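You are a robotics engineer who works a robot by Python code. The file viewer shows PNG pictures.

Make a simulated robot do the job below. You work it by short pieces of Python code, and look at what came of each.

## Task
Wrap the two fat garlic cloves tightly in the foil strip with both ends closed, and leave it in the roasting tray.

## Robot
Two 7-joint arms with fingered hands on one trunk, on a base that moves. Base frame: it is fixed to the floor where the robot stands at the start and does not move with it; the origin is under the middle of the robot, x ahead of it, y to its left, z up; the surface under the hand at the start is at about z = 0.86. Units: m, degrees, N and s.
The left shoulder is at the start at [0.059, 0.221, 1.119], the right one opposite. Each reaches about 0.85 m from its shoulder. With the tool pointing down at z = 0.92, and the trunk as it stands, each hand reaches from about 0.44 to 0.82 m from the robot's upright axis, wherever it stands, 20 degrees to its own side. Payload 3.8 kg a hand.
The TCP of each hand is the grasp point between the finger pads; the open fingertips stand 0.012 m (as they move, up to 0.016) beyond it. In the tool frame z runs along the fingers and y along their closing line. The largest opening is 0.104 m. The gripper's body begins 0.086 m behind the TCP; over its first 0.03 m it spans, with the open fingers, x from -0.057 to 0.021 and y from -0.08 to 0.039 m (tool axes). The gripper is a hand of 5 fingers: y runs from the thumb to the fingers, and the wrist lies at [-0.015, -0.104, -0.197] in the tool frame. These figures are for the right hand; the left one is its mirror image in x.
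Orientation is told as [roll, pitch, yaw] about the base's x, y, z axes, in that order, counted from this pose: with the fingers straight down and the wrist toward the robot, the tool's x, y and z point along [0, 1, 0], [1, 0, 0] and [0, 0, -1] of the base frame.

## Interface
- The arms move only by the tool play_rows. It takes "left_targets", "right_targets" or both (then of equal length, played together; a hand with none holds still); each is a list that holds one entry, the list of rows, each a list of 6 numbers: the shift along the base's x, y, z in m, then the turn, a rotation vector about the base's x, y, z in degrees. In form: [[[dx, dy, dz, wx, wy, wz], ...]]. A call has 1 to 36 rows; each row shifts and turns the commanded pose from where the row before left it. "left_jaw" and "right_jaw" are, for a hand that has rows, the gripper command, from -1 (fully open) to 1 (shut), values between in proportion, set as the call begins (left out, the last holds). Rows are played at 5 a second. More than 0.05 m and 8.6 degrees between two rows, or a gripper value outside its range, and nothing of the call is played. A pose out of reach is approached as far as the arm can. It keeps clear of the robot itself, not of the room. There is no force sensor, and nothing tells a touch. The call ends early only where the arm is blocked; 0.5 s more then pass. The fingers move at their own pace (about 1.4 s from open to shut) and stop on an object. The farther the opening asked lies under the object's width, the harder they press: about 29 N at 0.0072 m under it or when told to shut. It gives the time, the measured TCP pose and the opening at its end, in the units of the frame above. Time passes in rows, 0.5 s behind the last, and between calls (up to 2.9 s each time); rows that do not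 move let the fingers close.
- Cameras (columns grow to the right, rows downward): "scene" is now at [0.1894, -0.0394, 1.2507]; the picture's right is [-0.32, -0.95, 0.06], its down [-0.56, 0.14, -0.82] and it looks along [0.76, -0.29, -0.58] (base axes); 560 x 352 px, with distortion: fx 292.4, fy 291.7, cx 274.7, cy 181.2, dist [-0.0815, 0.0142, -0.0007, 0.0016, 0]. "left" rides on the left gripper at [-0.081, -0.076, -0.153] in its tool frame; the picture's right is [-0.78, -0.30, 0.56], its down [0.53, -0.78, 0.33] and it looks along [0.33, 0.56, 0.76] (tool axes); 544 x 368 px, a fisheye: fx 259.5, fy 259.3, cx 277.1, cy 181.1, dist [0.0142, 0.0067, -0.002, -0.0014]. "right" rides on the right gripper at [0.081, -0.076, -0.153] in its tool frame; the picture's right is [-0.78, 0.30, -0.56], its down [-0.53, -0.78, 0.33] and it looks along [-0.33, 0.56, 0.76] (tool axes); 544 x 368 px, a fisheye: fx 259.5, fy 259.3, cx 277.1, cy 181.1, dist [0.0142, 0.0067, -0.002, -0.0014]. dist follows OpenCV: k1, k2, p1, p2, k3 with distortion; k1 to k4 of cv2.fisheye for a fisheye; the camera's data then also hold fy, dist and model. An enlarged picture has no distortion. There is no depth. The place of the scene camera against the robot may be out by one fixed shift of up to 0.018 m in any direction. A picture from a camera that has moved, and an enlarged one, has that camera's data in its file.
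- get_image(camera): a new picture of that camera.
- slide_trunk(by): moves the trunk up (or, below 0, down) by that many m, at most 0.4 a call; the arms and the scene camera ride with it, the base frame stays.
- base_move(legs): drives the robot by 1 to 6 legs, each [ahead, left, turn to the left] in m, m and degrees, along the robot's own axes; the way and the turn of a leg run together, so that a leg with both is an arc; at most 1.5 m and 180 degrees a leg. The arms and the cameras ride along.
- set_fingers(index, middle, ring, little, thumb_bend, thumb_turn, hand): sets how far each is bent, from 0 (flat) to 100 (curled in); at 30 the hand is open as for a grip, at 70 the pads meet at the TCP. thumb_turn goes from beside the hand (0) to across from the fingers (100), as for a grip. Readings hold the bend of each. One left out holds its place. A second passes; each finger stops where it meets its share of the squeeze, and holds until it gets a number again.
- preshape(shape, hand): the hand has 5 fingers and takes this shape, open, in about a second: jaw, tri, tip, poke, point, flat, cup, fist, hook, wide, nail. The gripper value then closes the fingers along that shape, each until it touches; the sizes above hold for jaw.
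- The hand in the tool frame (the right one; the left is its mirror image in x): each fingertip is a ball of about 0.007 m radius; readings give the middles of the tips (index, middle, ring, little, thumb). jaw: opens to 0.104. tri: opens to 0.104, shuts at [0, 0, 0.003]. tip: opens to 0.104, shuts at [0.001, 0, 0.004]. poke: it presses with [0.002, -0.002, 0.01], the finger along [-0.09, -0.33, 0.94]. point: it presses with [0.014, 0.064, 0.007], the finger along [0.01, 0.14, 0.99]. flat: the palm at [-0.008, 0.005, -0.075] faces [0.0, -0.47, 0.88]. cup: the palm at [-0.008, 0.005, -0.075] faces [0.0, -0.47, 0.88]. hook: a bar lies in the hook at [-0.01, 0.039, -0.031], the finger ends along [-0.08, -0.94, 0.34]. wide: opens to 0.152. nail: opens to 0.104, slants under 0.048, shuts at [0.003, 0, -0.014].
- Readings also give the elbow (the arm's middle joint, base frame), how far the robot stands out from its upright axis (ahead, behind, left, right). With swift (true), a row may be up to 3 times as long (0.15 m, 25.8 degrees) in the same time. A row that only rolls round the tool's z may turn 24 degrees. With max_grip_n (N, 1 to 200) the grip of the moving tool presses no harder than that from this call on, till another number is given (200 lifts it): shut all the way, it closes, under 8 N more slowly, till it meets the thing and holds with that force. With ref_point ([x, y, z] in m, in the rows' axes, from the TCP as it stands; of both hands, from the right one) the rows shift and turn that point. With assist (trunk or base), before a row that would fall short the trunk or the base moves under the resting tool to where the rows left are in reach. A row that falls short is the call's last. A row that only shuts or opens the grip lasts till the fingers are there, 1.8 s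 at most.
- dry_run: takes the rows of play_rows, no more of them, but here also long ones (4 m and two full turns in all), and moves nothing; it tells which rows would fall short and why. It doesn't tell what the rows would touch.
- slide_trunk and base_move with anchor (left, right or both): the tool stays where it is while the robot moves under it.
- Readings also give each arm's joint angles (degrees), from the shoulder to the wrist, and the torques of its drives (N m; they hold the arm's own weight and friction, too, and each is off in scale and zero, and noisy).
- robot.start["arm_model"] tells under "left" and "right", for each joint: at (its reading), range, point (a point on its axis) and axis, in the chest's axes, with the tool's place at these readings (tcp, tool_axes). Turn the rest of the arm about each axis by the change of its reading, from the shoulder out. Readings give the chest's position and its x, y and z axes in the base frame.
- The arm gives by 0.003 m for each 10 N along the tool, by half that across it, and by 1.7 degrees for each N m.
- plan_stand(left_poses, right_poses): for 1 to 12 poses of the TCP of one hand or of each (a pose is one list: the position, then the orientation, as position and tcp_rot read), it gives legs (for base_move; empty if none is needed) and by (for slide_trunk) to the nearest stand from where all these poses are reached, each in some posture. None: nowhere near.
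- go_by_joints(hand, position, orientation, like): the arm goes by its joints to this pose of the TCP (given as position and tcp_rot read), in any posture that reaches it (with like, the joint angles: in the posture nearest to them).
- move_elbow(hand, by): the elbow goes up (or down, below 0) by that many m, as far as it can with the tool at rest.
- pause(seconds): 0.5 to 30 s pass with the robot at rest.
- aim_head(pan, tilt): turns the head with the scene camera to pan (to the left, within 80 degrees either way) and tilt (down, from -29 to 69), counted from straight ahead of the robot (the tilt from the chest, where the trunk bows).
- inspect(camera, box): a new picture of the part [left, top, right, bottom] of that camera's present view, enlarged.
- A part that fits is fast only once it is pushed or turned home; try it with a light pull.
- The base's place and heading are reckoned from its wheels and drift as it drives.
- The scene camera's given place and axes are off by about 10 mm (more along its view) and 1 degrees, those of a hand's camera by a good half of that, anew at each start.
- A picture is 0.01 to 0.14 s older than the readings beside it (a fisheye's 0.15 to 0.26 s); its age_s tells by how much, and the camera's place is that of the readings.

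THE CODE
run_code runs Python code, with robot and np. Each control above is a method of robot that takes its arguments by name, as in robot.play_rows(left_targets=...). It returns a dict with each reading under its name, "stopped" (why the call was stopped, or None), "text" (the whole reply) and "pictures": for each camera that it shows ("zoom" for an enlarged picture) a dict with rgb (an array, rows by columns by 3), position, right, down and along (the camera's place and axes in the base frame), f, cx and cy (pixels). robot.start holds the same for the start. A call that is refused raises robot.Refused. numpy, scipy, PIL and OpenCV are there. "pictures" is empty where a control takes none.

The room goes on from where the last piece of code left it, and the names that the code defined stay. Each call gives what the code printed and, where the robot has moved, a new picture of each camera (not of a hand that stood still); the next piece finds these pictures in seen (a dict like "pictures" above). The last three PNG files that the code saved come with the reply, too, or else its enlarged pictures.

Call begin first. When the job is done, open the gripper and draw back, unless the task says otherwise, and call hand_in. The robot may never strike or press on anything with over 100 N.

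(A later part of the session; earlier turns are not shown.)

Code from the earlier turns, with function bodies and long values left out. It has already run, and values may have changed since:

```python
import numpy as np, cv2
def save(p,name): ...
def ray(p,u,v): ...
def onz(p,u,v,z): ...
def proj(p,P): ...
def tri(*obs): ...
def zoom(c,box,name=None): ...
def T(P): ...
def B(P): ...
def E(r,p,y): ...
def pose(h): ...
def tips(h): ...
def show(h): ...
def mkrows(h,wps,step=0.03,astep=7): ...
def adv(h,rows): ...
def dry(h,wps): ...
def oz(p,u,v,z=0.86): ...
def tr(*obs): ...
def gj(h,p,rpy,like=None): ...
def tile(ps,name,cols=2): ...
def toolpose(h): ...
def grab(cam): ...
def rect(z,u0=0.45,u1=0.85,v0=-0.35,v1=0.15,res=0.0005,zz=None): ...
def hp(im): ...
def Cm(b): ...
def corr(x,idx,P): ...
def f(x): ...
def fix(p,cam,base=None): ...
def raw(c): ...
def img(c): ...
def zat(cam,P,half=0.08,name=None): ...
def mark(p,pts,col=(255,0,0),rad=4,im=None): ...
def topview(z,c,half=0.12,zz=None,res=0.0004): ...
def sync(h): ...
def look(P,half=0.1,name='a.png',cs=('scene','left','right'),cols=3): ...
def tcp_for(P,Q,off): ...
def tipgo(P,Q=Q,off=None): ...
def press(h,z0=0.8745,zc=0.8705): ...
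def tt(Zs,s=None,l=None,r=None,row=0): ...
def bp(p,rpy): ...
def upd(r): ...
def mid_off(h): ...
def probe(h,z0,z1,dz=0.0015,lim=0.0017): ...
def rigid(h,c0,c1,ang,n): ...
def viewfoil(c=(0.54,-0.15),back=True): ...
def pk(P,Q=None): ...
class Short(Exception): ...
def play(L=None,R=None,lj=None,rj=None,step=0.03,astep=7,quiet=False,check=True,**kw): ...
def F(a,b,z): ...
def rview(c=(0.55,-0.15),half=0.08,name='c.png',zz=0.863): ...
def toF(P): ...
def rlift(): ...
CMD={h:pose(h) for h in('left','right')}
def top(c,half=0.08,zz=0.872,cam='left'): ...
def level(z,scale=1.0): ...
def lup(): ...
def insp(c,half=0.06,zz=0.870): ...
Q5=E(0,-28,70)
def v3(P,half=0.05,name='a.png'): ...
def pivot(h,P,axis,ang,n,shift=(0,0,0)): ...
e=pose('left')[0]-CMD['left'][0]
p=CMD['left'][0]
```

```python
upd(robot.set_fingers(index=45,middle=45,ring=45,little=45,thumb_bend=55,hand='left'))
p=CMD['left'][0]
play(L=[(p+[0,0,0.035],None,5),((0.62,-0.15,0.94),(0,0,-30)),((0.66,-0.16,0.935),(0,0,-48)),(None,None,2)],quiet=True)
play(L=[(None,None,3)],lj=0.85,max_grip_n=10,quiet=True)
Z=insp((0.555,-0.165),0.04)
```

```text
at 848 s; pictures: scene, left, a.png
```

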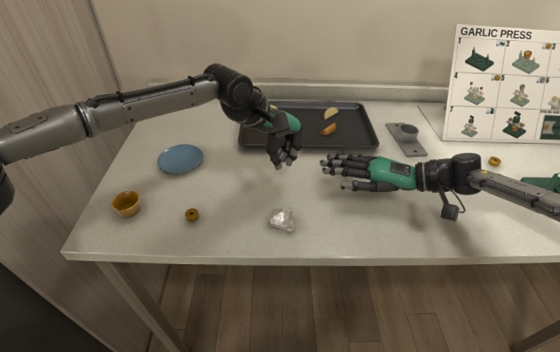

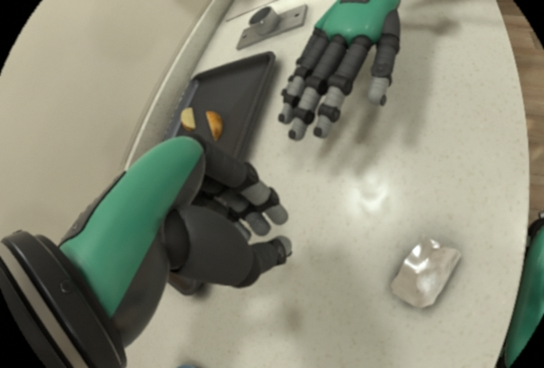

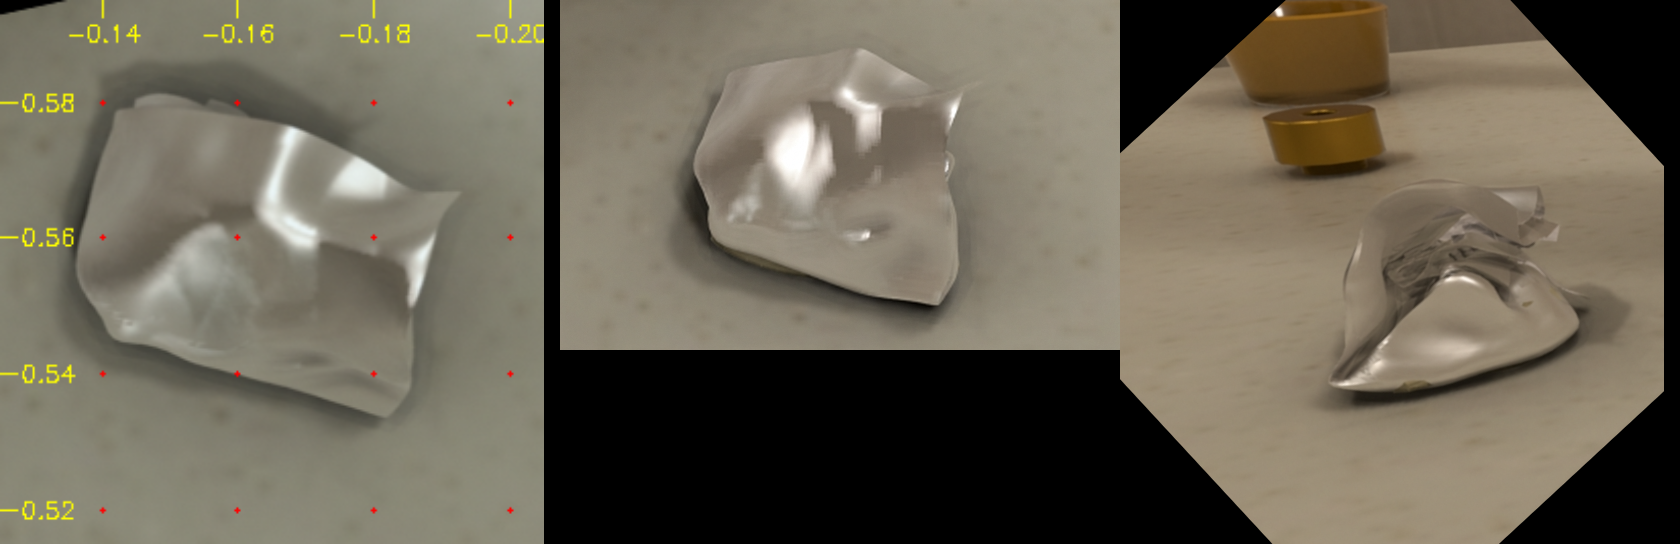

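```python
upd(robot.preshape(shape='nail',hand='left')); CMD['left']=pose('left')
play(L=[((0.60,-0.16,0.93),(0,0,-30)),((0.559,-0.163,0.915),(0,0,-14),6),(None,None,4)],lj=0.08,max_grip_n=2.5)
print(np.round(tips('left'),4))
Z=v3((0.558,-0.163,0.895),0.06)
```

```text
left [ 0.5595 -0.1635  0.9172] [ -0.2   0.1 -13.9] gap 0.0488 bend [60.0, 93.0, 95.0, 96.0, 39.0, 100.0] elbow [0.338 0.176 1.181] q [85.8, 26.2, -98.9, 98.6, 45.4, -62.9, 71.5] t 851.5
   err [ 0.0005 -0.0005  0.0022] [-0.2  0.1  0.1]
[[ 0.5893 -0.1717  0.9307]
 [ 0.5581 -0.1534  0.9647]
 [ 0.5586 -0.1369  0.9722]
 [ 0.5607 -0.1266  0.9796]
 [ 0.5294 -0.1572  0.9301]]
at 852 s; pictures: scene, left, a.png
```

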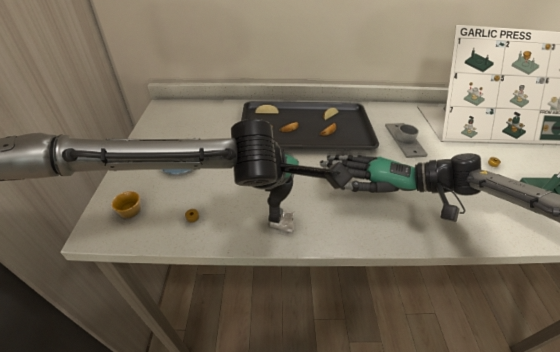

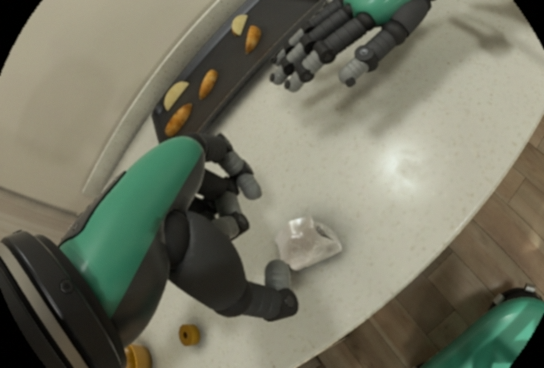

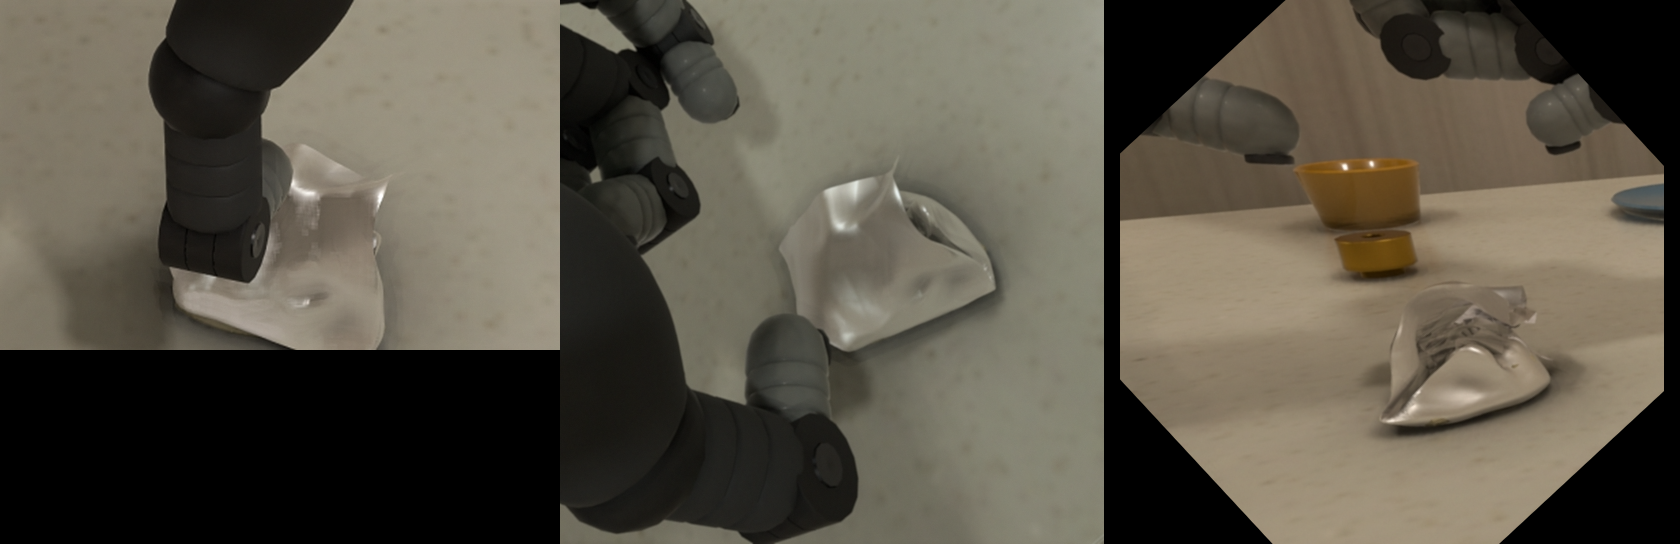

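```python
e=pose('left')[0]-CMD['left'][0]
play(L=[((0.559-e[0],-0.162-e[1],0.868),None,7),(None,None,1)],quiet=True)
print(np.round(tips('left'),4))
dz=0.8712-tips('left')[[0,4],2].mean()
p=CMD['left'][0]
play(L=[(p+[0,0,dz],None,5),(None,None,2)])
print(np.round(tips('left'),4))
v3((0.558,-0.163,0.875),0.05,'b.png')
play(L=[(None,None,6)],lj=0.42,max_grip_n=2.5)
print(np.round(tips('left'),4))
Z=v3((0.558,-0.163,0.875),0.05)
```

```text
[[ 0.5886 -0.1702  0.8822]
 [ 0.5575 -0.1518  0.9162]
 [ 0.558  -0.1353  0.9237]
 [ 0.5602 -0.125   0.931 ]
 [ 0.5287 -0.1555  0.8816]]
left [ 0.5599 -0.1614  0.8576] [ -0.2   0.1 -13.9] gap 0.0488 bend [60.0, 93.0, 95.0, 96.0, 39.0, 100.0] elbow [0.339 0.166 1.155] q [80.7, 24.5, -102.2, 94.0, 39.3, -58.1, 74.2] t 855.0
   err [0.0014 0.0001 0.0003] [-0.2  0.1  0.1]
[[ 0.5898 -0.1696  0.8711]
 [ 0.5585 -0.1513  0.9051]
 [ 0.559  -0.1348  0.9126]
 [ 0.5611 -0.1245  0.92  ]
 [ 0.5298 -0.155   0.8705]]
left [ 0.5599 -0.1614  0.8578] [ -0.2   0.1 -13.9] gap 0.0275 bend [72.0, 94.0, 97.0, 98.0, 50.0, 100.0] elbow [0.339 0.166 1.155] q [80.8, 24.5, -102.2, 94.1, 39.3, -58.1, 74.2] t 857.3
   err [0.0014 0.0001 0.0005] [-0.2  0.1  0.1]
[[ 0.5777 -0.1675  0.8712]
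 [ 0.5584 -0.1516  0.9067]
 [ 0.5592 -0.1357  0.9161]
 [ 0.5604 -0.1243  0.9218]
 [ 0.5376 -0.1567  0.8726]]
at 858 s; pictures: scene, left, b.png, a.png
```

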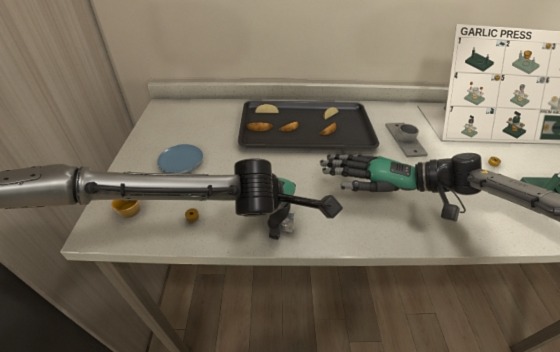

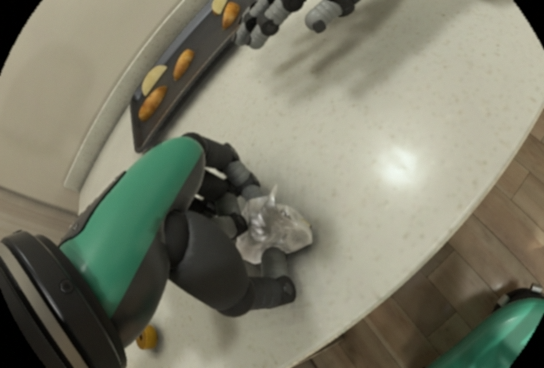

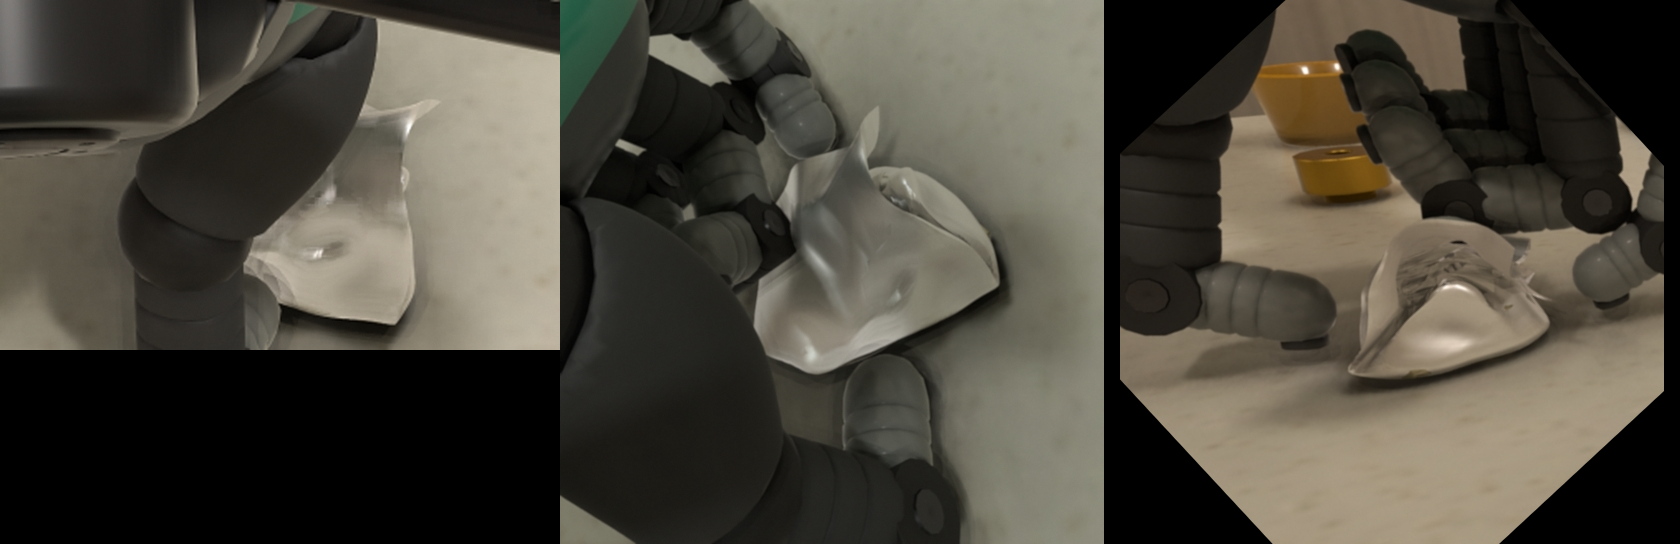

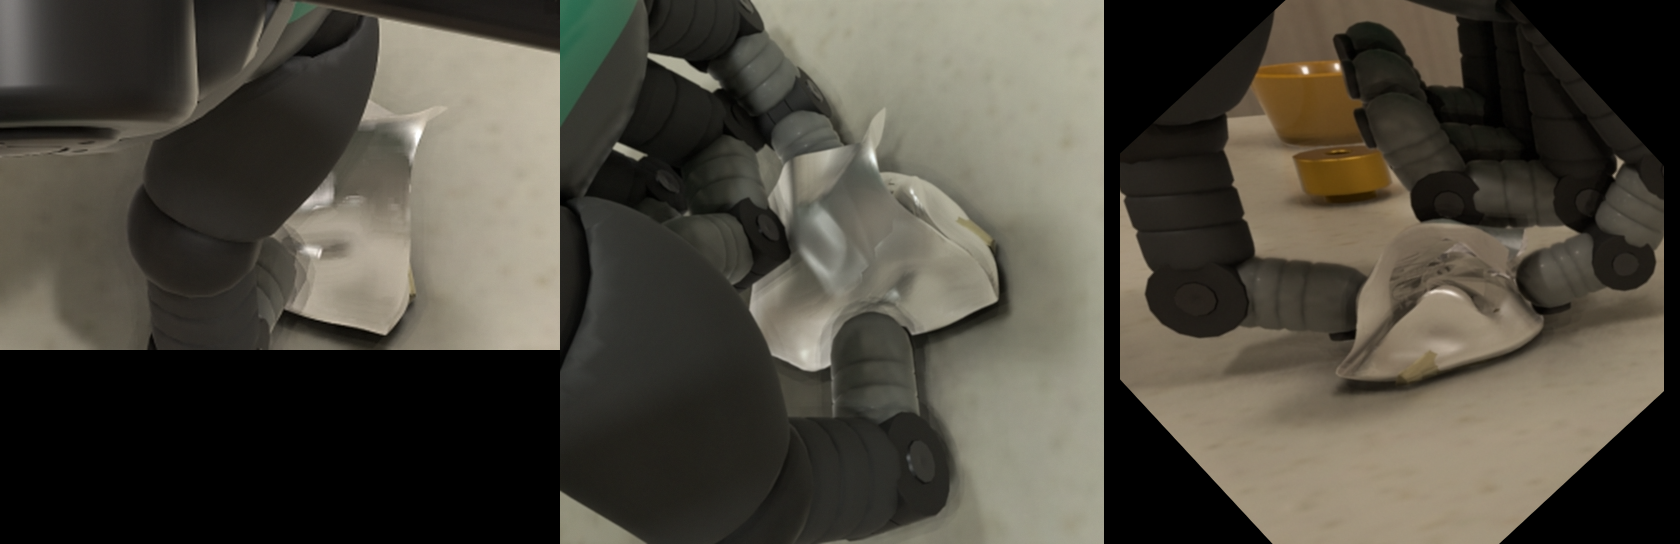

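```python
p=CMD['left'][0]
play(L=[(p+[0,0,0.012],None,6),(None,None,2)])
print(np.round(tips('left'),4))
Z=v3((0.558,-0.163,0.882),0.05)
```

```text
left [ 0.5587 -0.1619  0.8704] [ -0.2   0.1 -13.9] gap 0.0288 bend [70.0, 93.0, 95.0, 96.0, 50.0, 100.0] elbow [0.339 0.168 1.16 ] q [81.7, 25.0, -101.4, 95.2, 40.5, -59.2, 73.5] t 859.6
   err [ 0.0002 -0.0004  0.0011] [-0.2  0.1  0.1]
[[ 0.5797 -0.1692  0.8829]
 [ 0.5569 -0.1517  0.9172]
 [ 0.558  -0.1365  0.9259]
 [ 0.5602 -0.1242  0.9321]
 [ 0.5364 -0.1572  0.8852]]
at 860 s; pictures: scene, left, a.png
```

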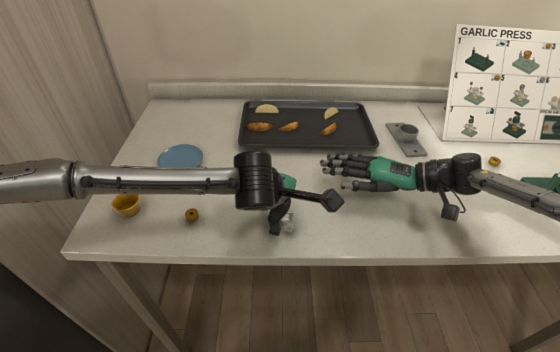

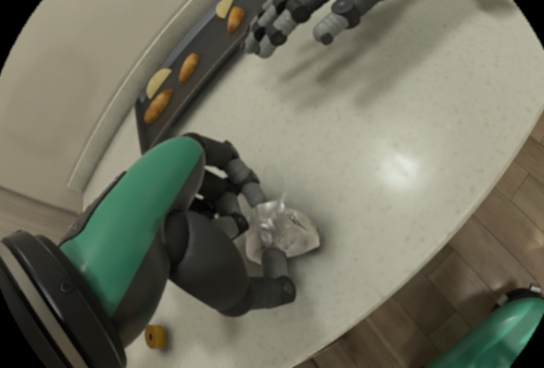

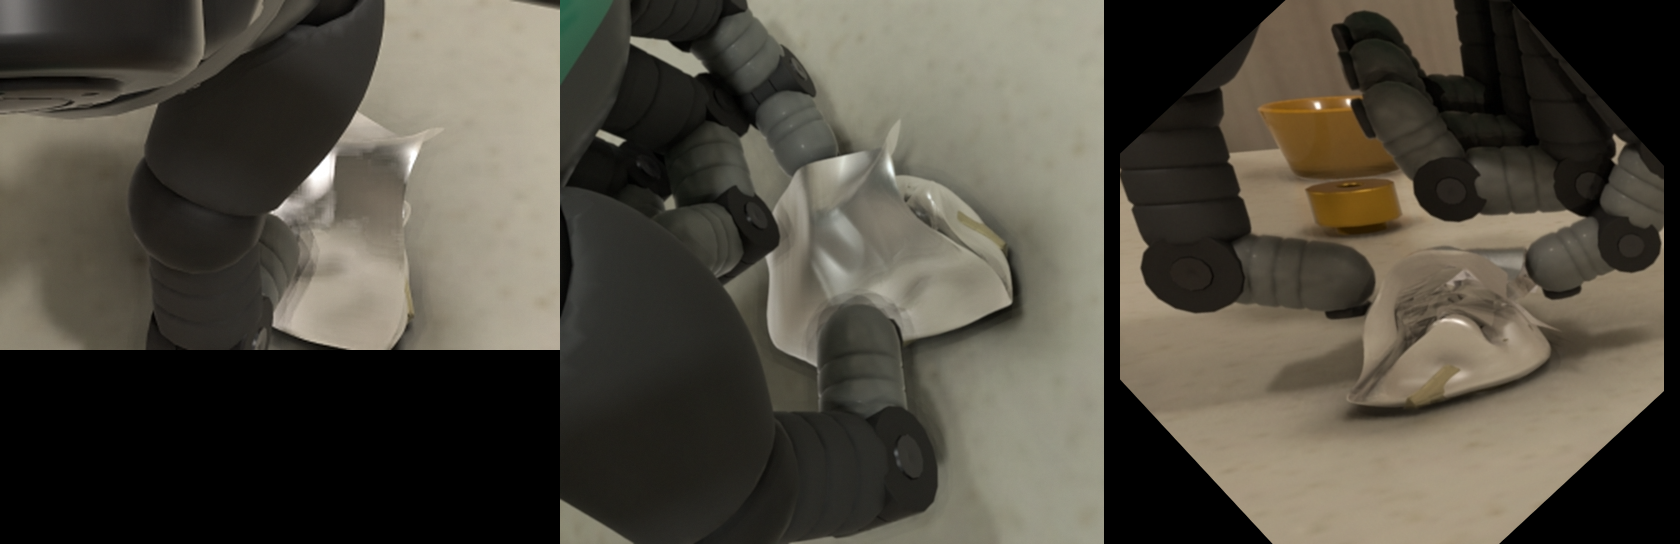

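```python
play(L=[(None,None,5)],lj=0.06,max_grip_n=3,quiet=True)
p=CMD['left'][0]
dz=0.8712-tips('left')[[0,4],2].mean()
play(L=[(p+[0,0,dz],None,6),(None,None,2)],quiet=True)
for i in range(3):
    p=CMD['left'][0]; r=play(L=[(p+[0,0,-0.001],None,1),(None,None,2)],quiet=True)
    print(np.round(pose('left')[0]-CMD['left'][0],4),np.round(tips('left')[[0,4],2],4),r['left_joint torques'])
Z=v3((0.558,-0.163,0.872),0.05)
```

```text
[0.001  0.     0.0011] [0.8692 0.8711] [14.93, 0.4, 7.25, 1.05, -0.65, 0.22, 0.0]
[ 0.0018 -0.0002  0.0005] [0.8676 0.8695] [15.18, 0.56, 7.26, 1.07, -0.65, 0.2, 0.02]
[ 0.001  -0.0008  0.0007] [0.8668 0.8687] [14.68, 0.75, 7.21, 1.22, -0.61, 0.22, 0.03]
at 865 s; pictures: scene, left, a.png
```

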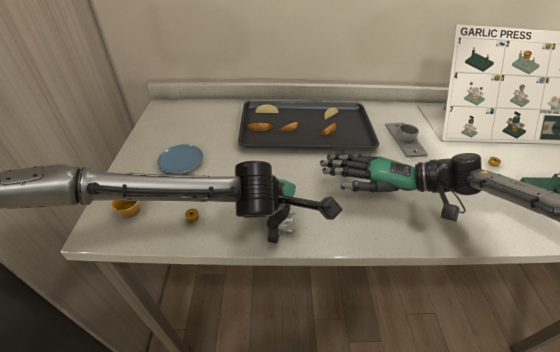

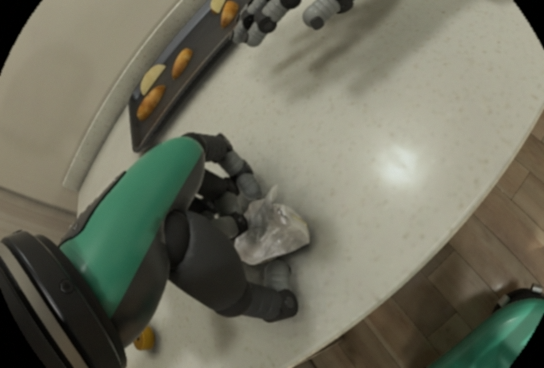

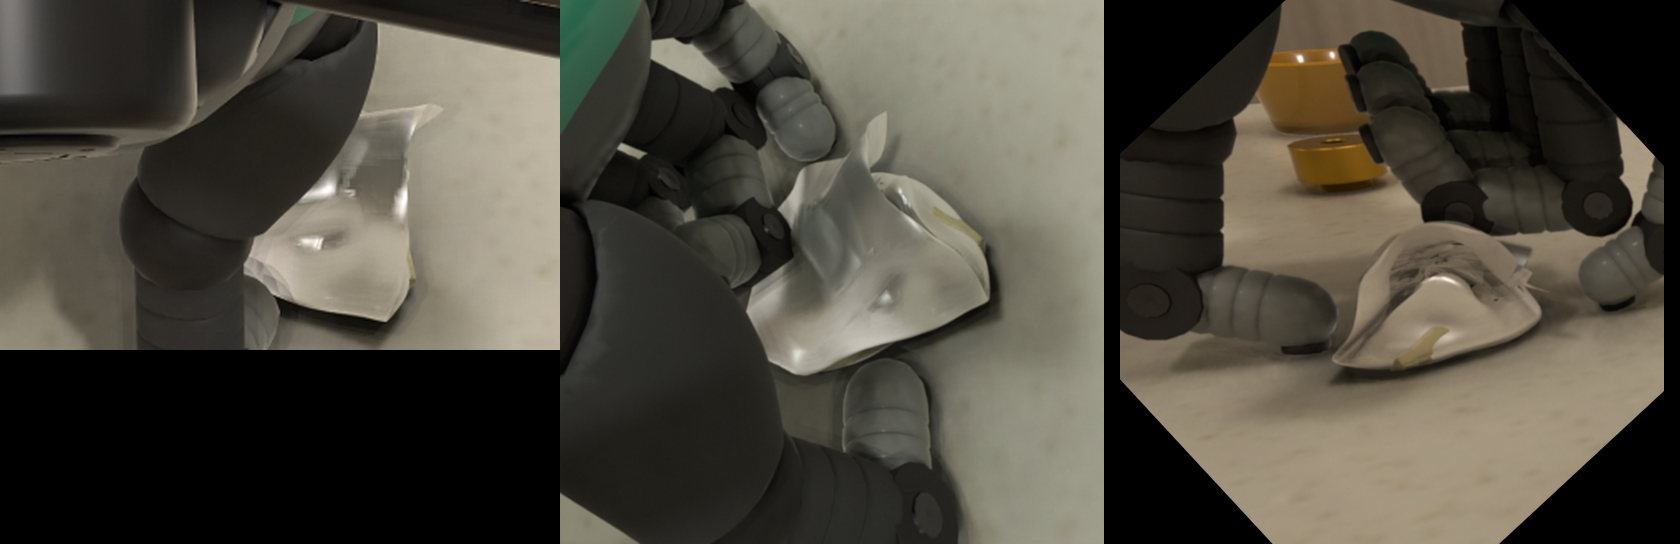

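```python
play(L=[(None,None,9)],lj=0.62,max_grip_n=3)
print(np.round(tips('left'),4))
v3((0.558,-0.163,0.872),0.05,'b.png')
p=CMD['left'][0]
play(L=[(p+[0,0,0.013],None,6),(None,None,2)])
print(np.round(tips('left'),4))
Z=v3((0.558,-0.163,0.882),0.05)
```

```text
left [ 0.5595 -0.1623  0.8543] [ -0.2   0.1 -13.9] gap 0.0188 bend [74.0, 97.0, 98.0, 99.0, 50.0, 100.0] elbow [0.336 0.166 1.156] q [81.0, 24.1, -103.0, 93.5, 39.2, -57.4, 74.7] t 868.0
   err [ 0.001  -0.0008  0.0005] [-0.2  0.1  0.1]
[[ 0.5719 -0.1678  0.8685]
 [ 0.5585 -0.152   0.9076]
 [ 0.5595 -0.1373  0.9146]
 [ 0.5616 -0.1255  0.9209]
 [ 0.5402 -0.1592  0.8707]]
left [ 0.5589 -0.1614  0.8679] [ -0.2   0.1 -13.9] gap 0.0166 bend [74.0, 94.0, 96.0, 97.0, 50.0, 100.0] elbow [0.342 0.172 1.163] q [82.0, 24.9, -102.2, 95.1, 40.4, -58.7, 74.1] t 870.2
   err [0.0004 0.0001 0.0011] [-0.2  0.1  0.1]
[[ 0.5696 -0.1672  0.8818]
 [ 0.5567 -0.1522  0.9165]
 [ 0.5581 -0.1354  0.9241]
 [ 0.5606 -0.1243  0.9307]
 [ 0.5407 -0.1586  0.883 ]]
at 871 s; pictures: scene, left, b.png, a.png
```

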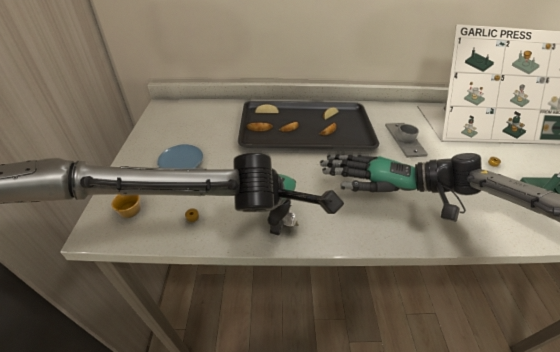

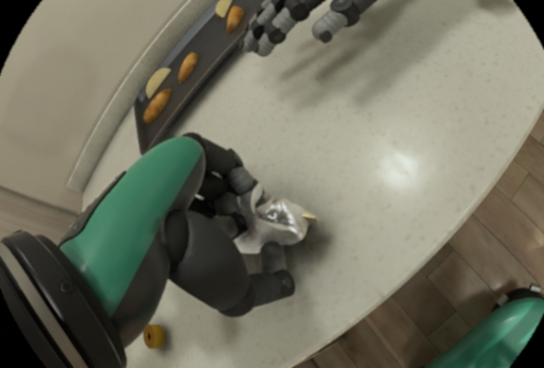

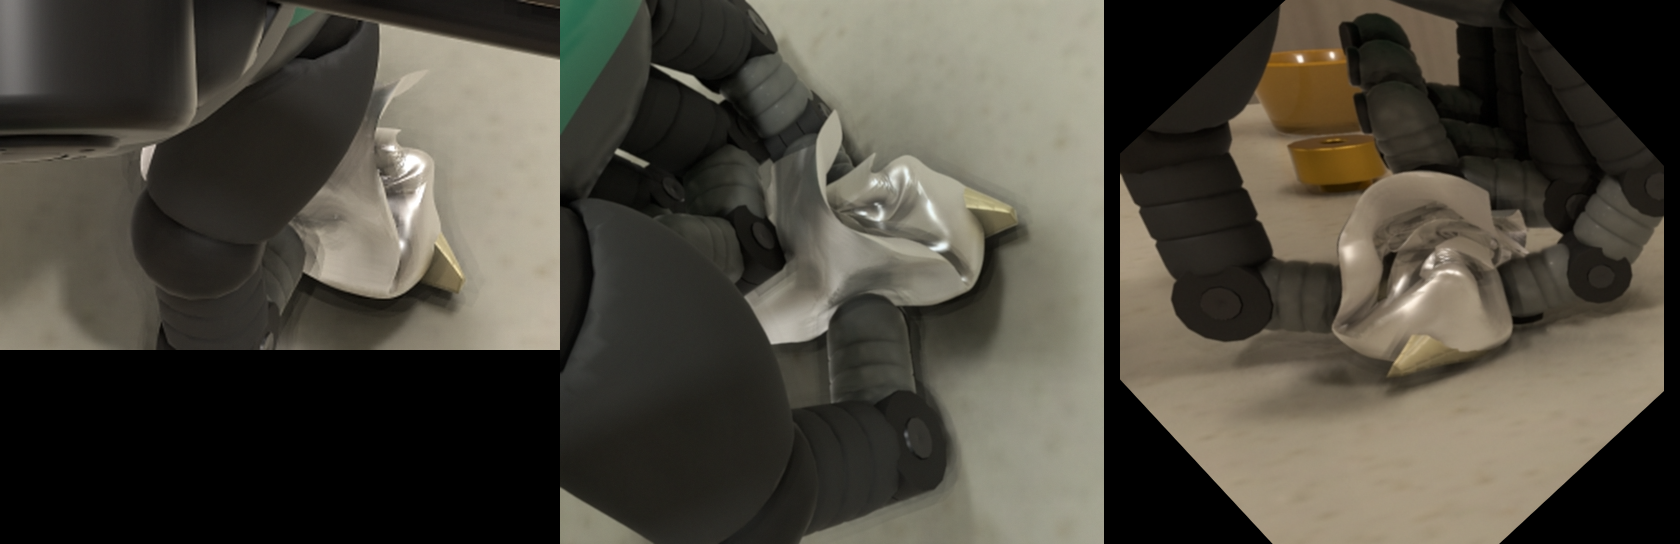

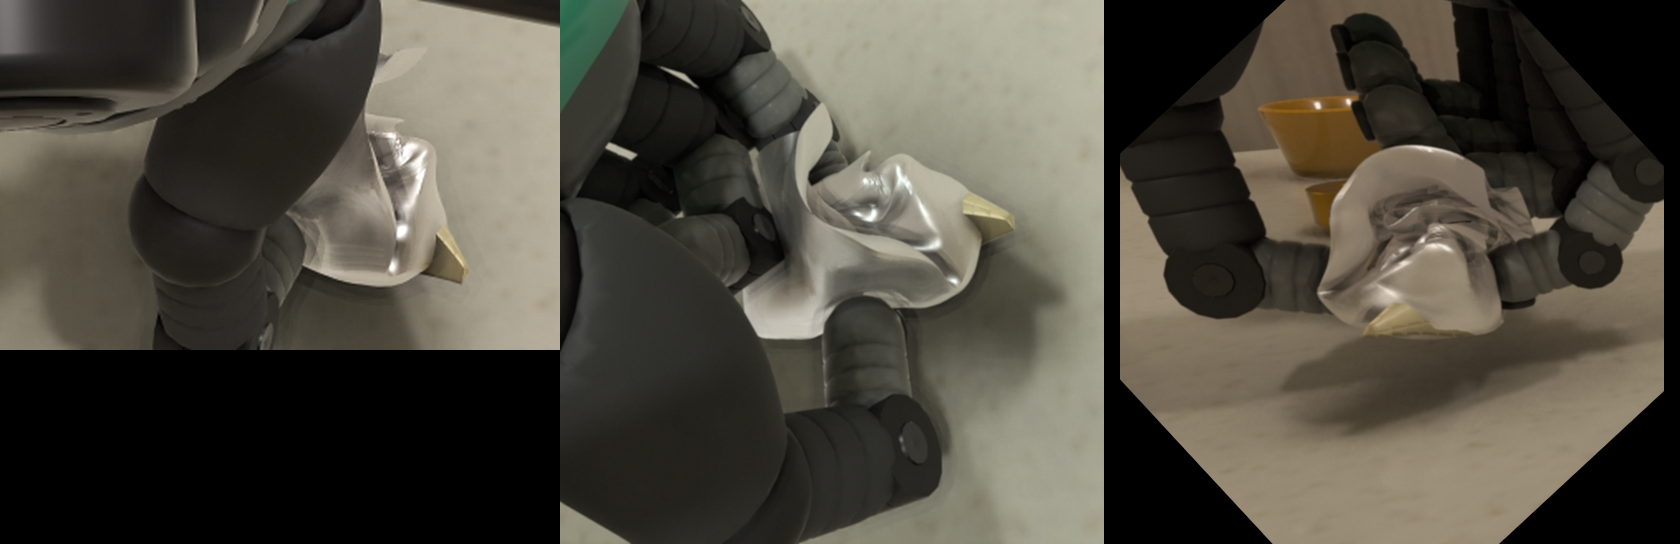

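```python
P=tips('left')[[0,4]].mean(0)
w=pivot('left',P,(0.97,-0.24,0),-42,12,shift=(0,0,0.022))
play(L=w+[(None,None,2)],R=[tipgo((0.68,-0.25,0.892),Q5)+(6,)])
P=tips('left')[[0,4]].mean(0); print(P)
Z=v3(P,0.04)
```

```text
left [ 0.5563 -0.1736  0.8944] [-42.3   0.2 -14.3] gap 0.0166 bend [74.0, 94.0, 96.0, 97.0, 50.0, 100.0] elbow [0.302 0.238 1.14 ] q [74.8, 39.5, -97.8, 93.3, 70.6, -17.9, 60.1] t 876.6
   err [ 0.0004 -0.0015  0.003 ] [-0.2  0.3 -0.3]
right [ 0.6408 -0.3251  0.8239] [  0.5 -28.   69.9] gap 0.0959 bend [0.0, 0.0, 0.0, 3.0, 70.0, 0.0] elbow [ 0.301 -0.51   1.109] q [67.2, 34.4, -93.8, 39.9, -12.0, 56.1, 71.1] t 876.6
   err [-0.0011  0.0007 -0.0003] [0.2 0.4 0.1]
[ 0.555  -0.165   0.9068]
at 877 s; pictures: scene, right, left, a.png
```

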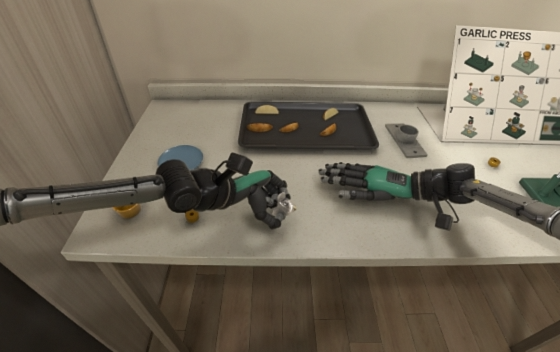

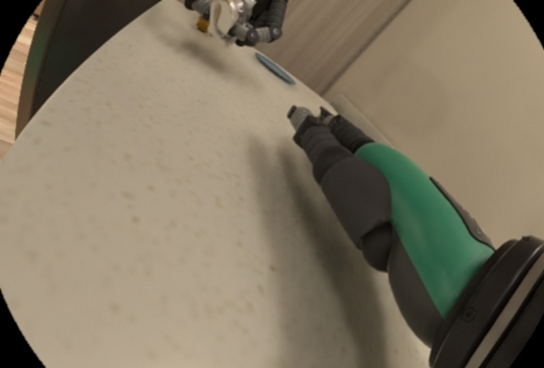

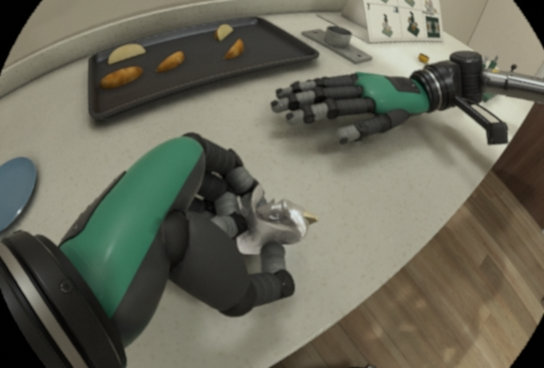

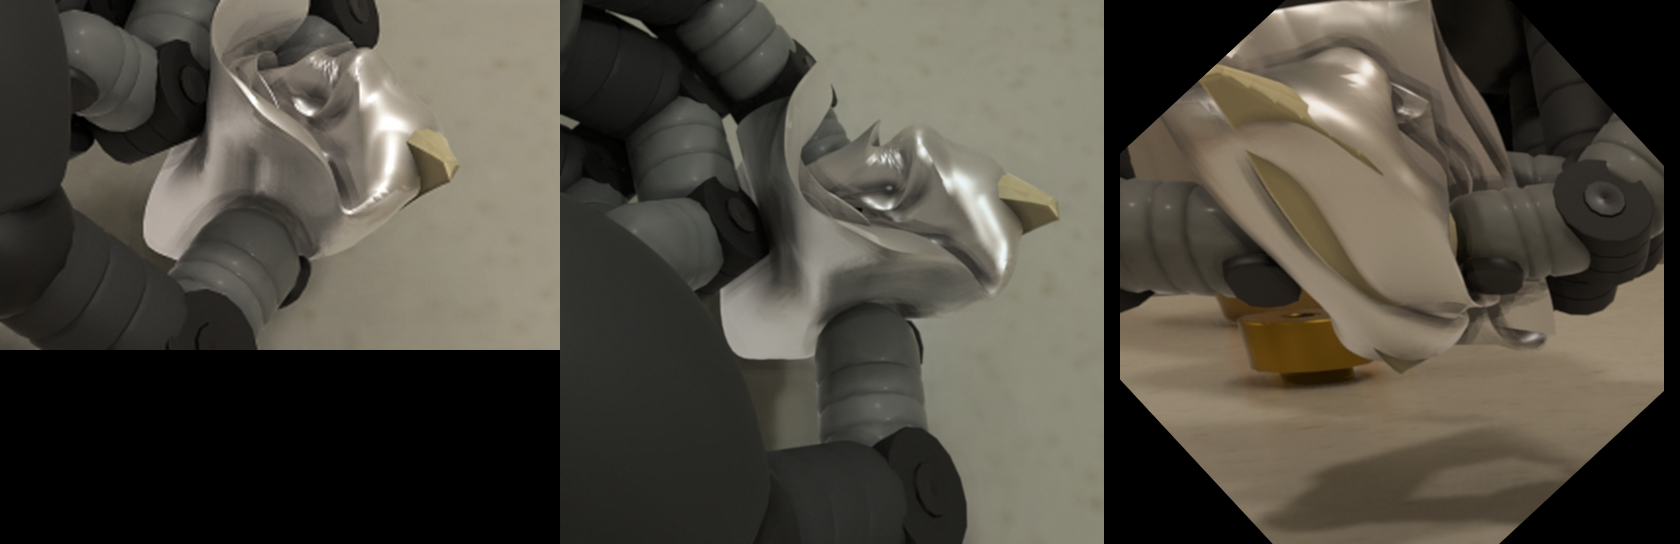

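```python
P=tips('left')[[0,4]].mean(0)+(CMD['left'][0]-pose('left')[0])
w=pivot('left',P,(0.97,-0.24,0),42,12,shift=(0,0,-0.018))
play(L=w+[(None,None,1)],R=[tipgo((0.68,-0.25,0.90),Q5)+(6,)],quiet=True)
dz=0.8705-tips('left')[[0,4],2].mean(); p=CMD['left'][0]
play(L=[(p+[0,0,dz],None,7),(None,None,2)])
v3((0.555,-0.165,0.872),0.045,'b.png')
play(L=[(None,None,7)],lj=0.03,max_grip_n=3)
print(np.round(tips('left'),4))
Z=v3((0.555,-0.165,0.872),0.045)
```

```text
left [ 0.5595 -0.1628  0.8558] [ -0.3   0.2 -13.9] gap 0.0166 bend [74.0, 94.0, 96.0, 97.0, 50.0, 100.0] elbow [0.339 0.167 1.154] q [80.2, 24.1, -102.1, 93.4, 39.1, -57.9, 74.2] t 881.6
   err [ 0.0012 -0.0007  0.0007] [-0.2  0.3  0.1]
left [ 0.5598 -0.1627  0.8563] [ -0.2   0.1 -14. ] gap 0.0505 bend [57.0, 93.0, 95.0, 96.0, 38.0, 100.0] elbow [0.339 0.167 1.154] q [80.2, 24.2, -102.1, 93.5, 39.0, -57.9, 74.3] t 884.2
   err [ 0.0015 -0.0006  0.0012] [-0.2  0.1  0. ]
[[ 0.5905 -0.1695  0.8674]
 [ 0.558  -0.153   0.9038]
 [ 0.5591 -0.1368  0.911 ]
 [ 0.5611 -0.1263  0.9187]
 [ 0.5276 -0.1543  0.8697]]
at 884 s; pictures: scene, right, left, b.png, a.png
```

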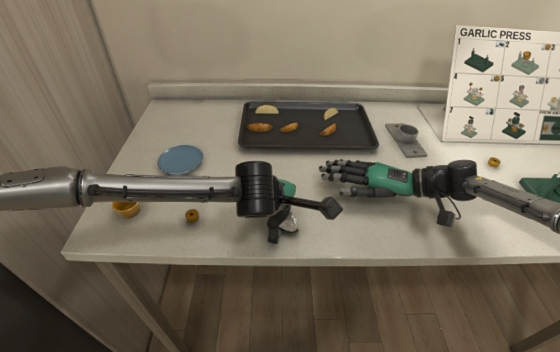

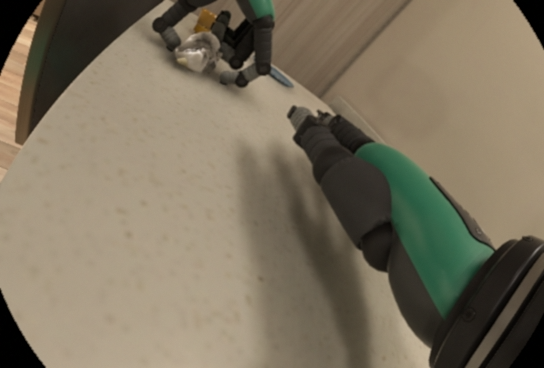

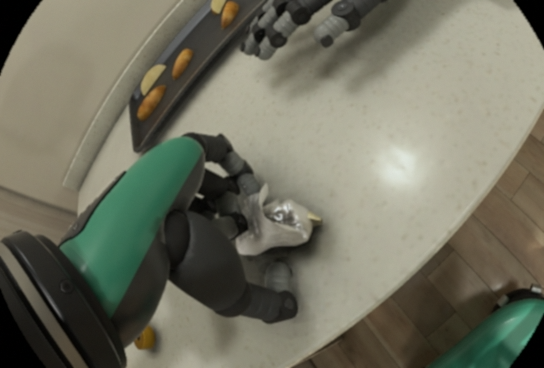

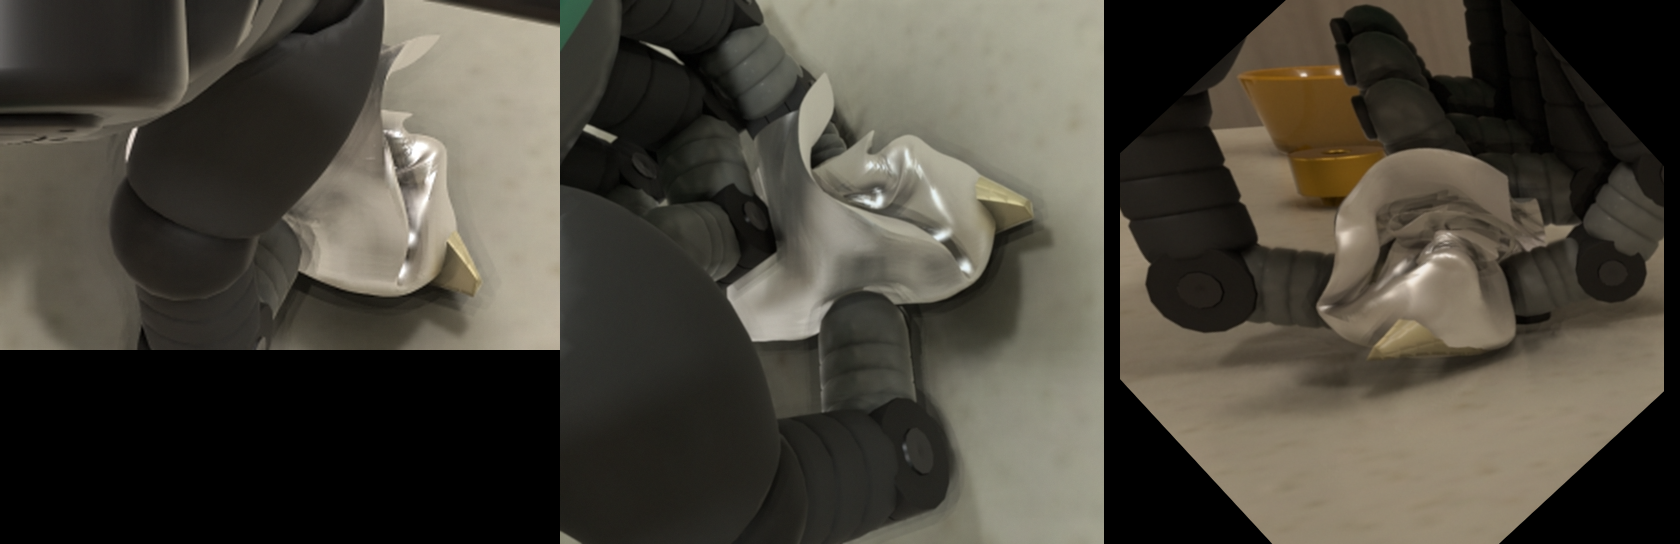

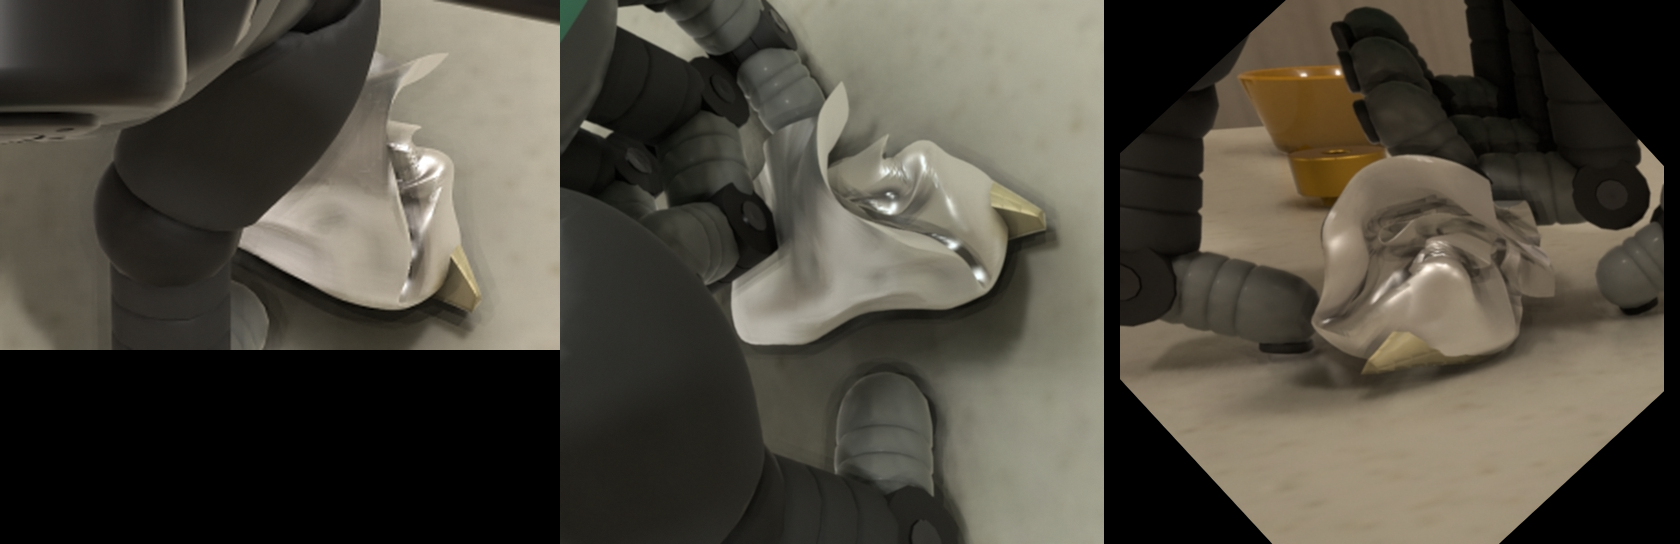

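```python
p=CMD['left'][0]
play(L=[(p+[0,0,0.05],None,7),((0.62,-0.15,0.93),(0,0,-30)),((0.66,-0.16,0.925),(0,0,-48)),(None,None,2)],quiet=True)
Zt=insp((0.555,-0.165),0.04)
import shutil; shutil.copy('a.png','b.png')
upd(robot.preshape(shape='jaw',hand='left')); CMD['left']=pose('left')
play(L=[((0.665,-0.10,0.94),(0,-15,-70)),((0.655,-0.10,0.915),(0,-45,-75)),(None,None,2)],lj=0.85,max_grip_n=10,quiet=True)
Zs={k:zat(k,(0.558,-0.163,0.873),0.04) for k in ('scene','left','right')}
print(T(Zs['left']['position']))
tile([Zs['scene'],level(Zs['left']),level(Zs['right'])],'a.png',3)
```

```text
[0.5338 0.0304 0.9718]
at 891 s; pictures: scene, left, b.png, a.png
```

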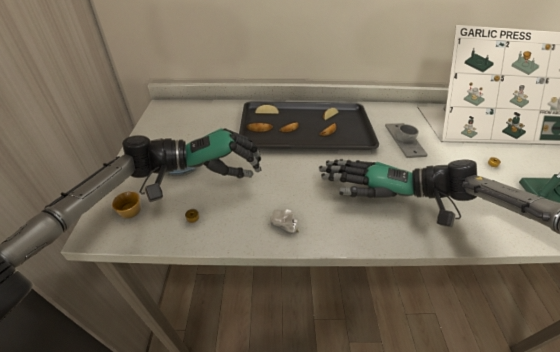

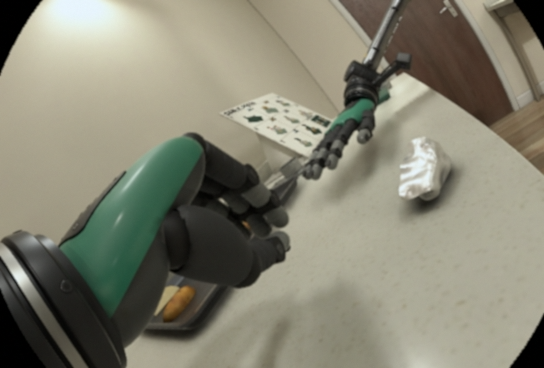

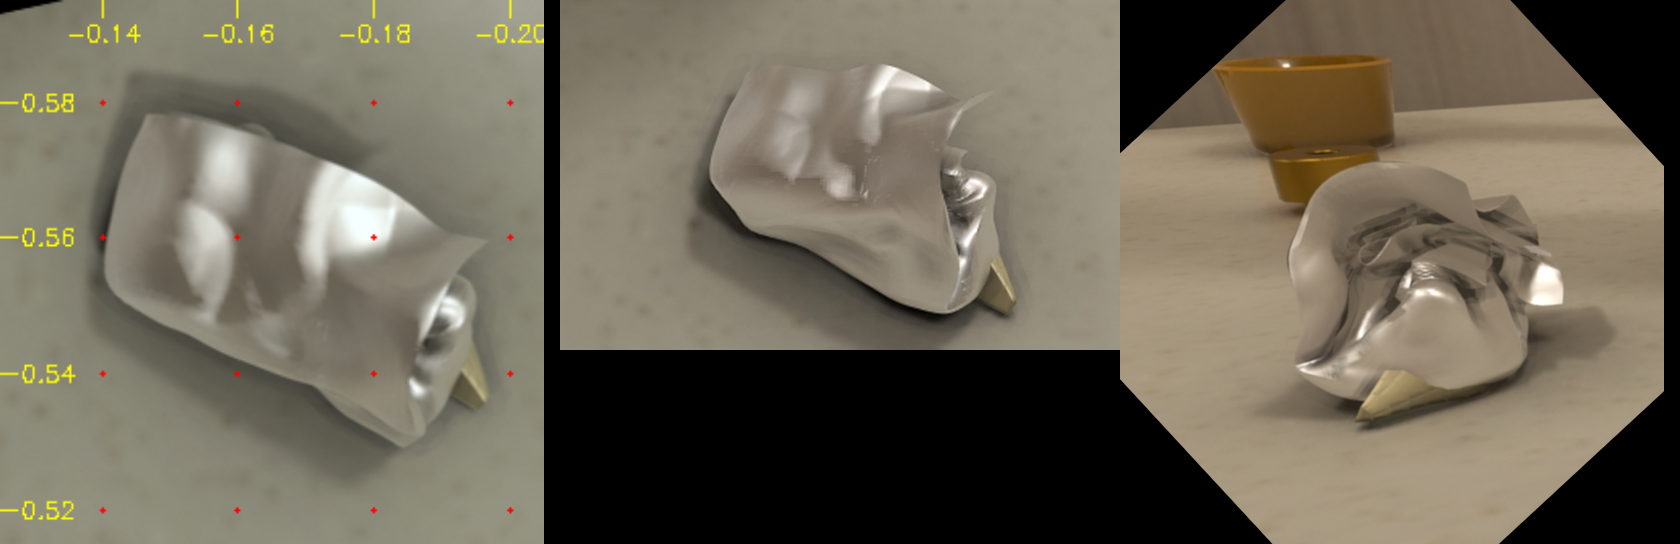

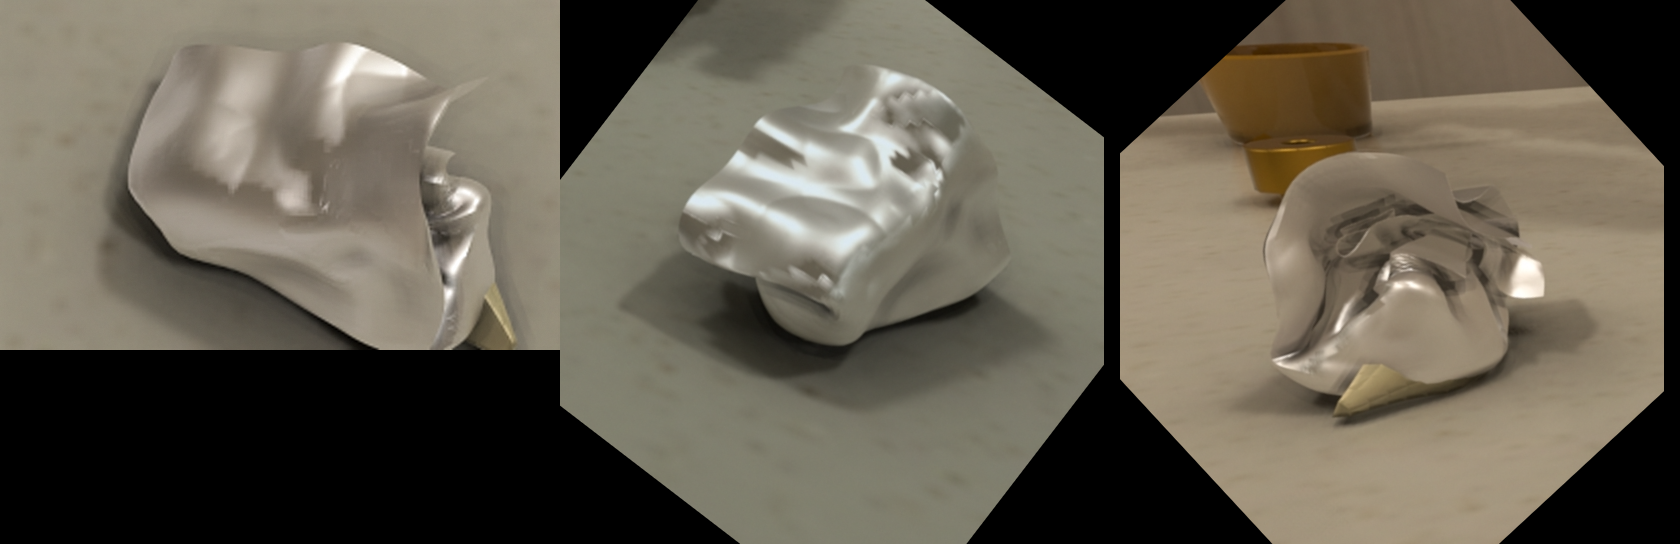

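```python
tile([Zt['scene'],Zt['left'],Zt['right']],'a.png',3)
```

```text
at 891 s; pictures: a.png
```

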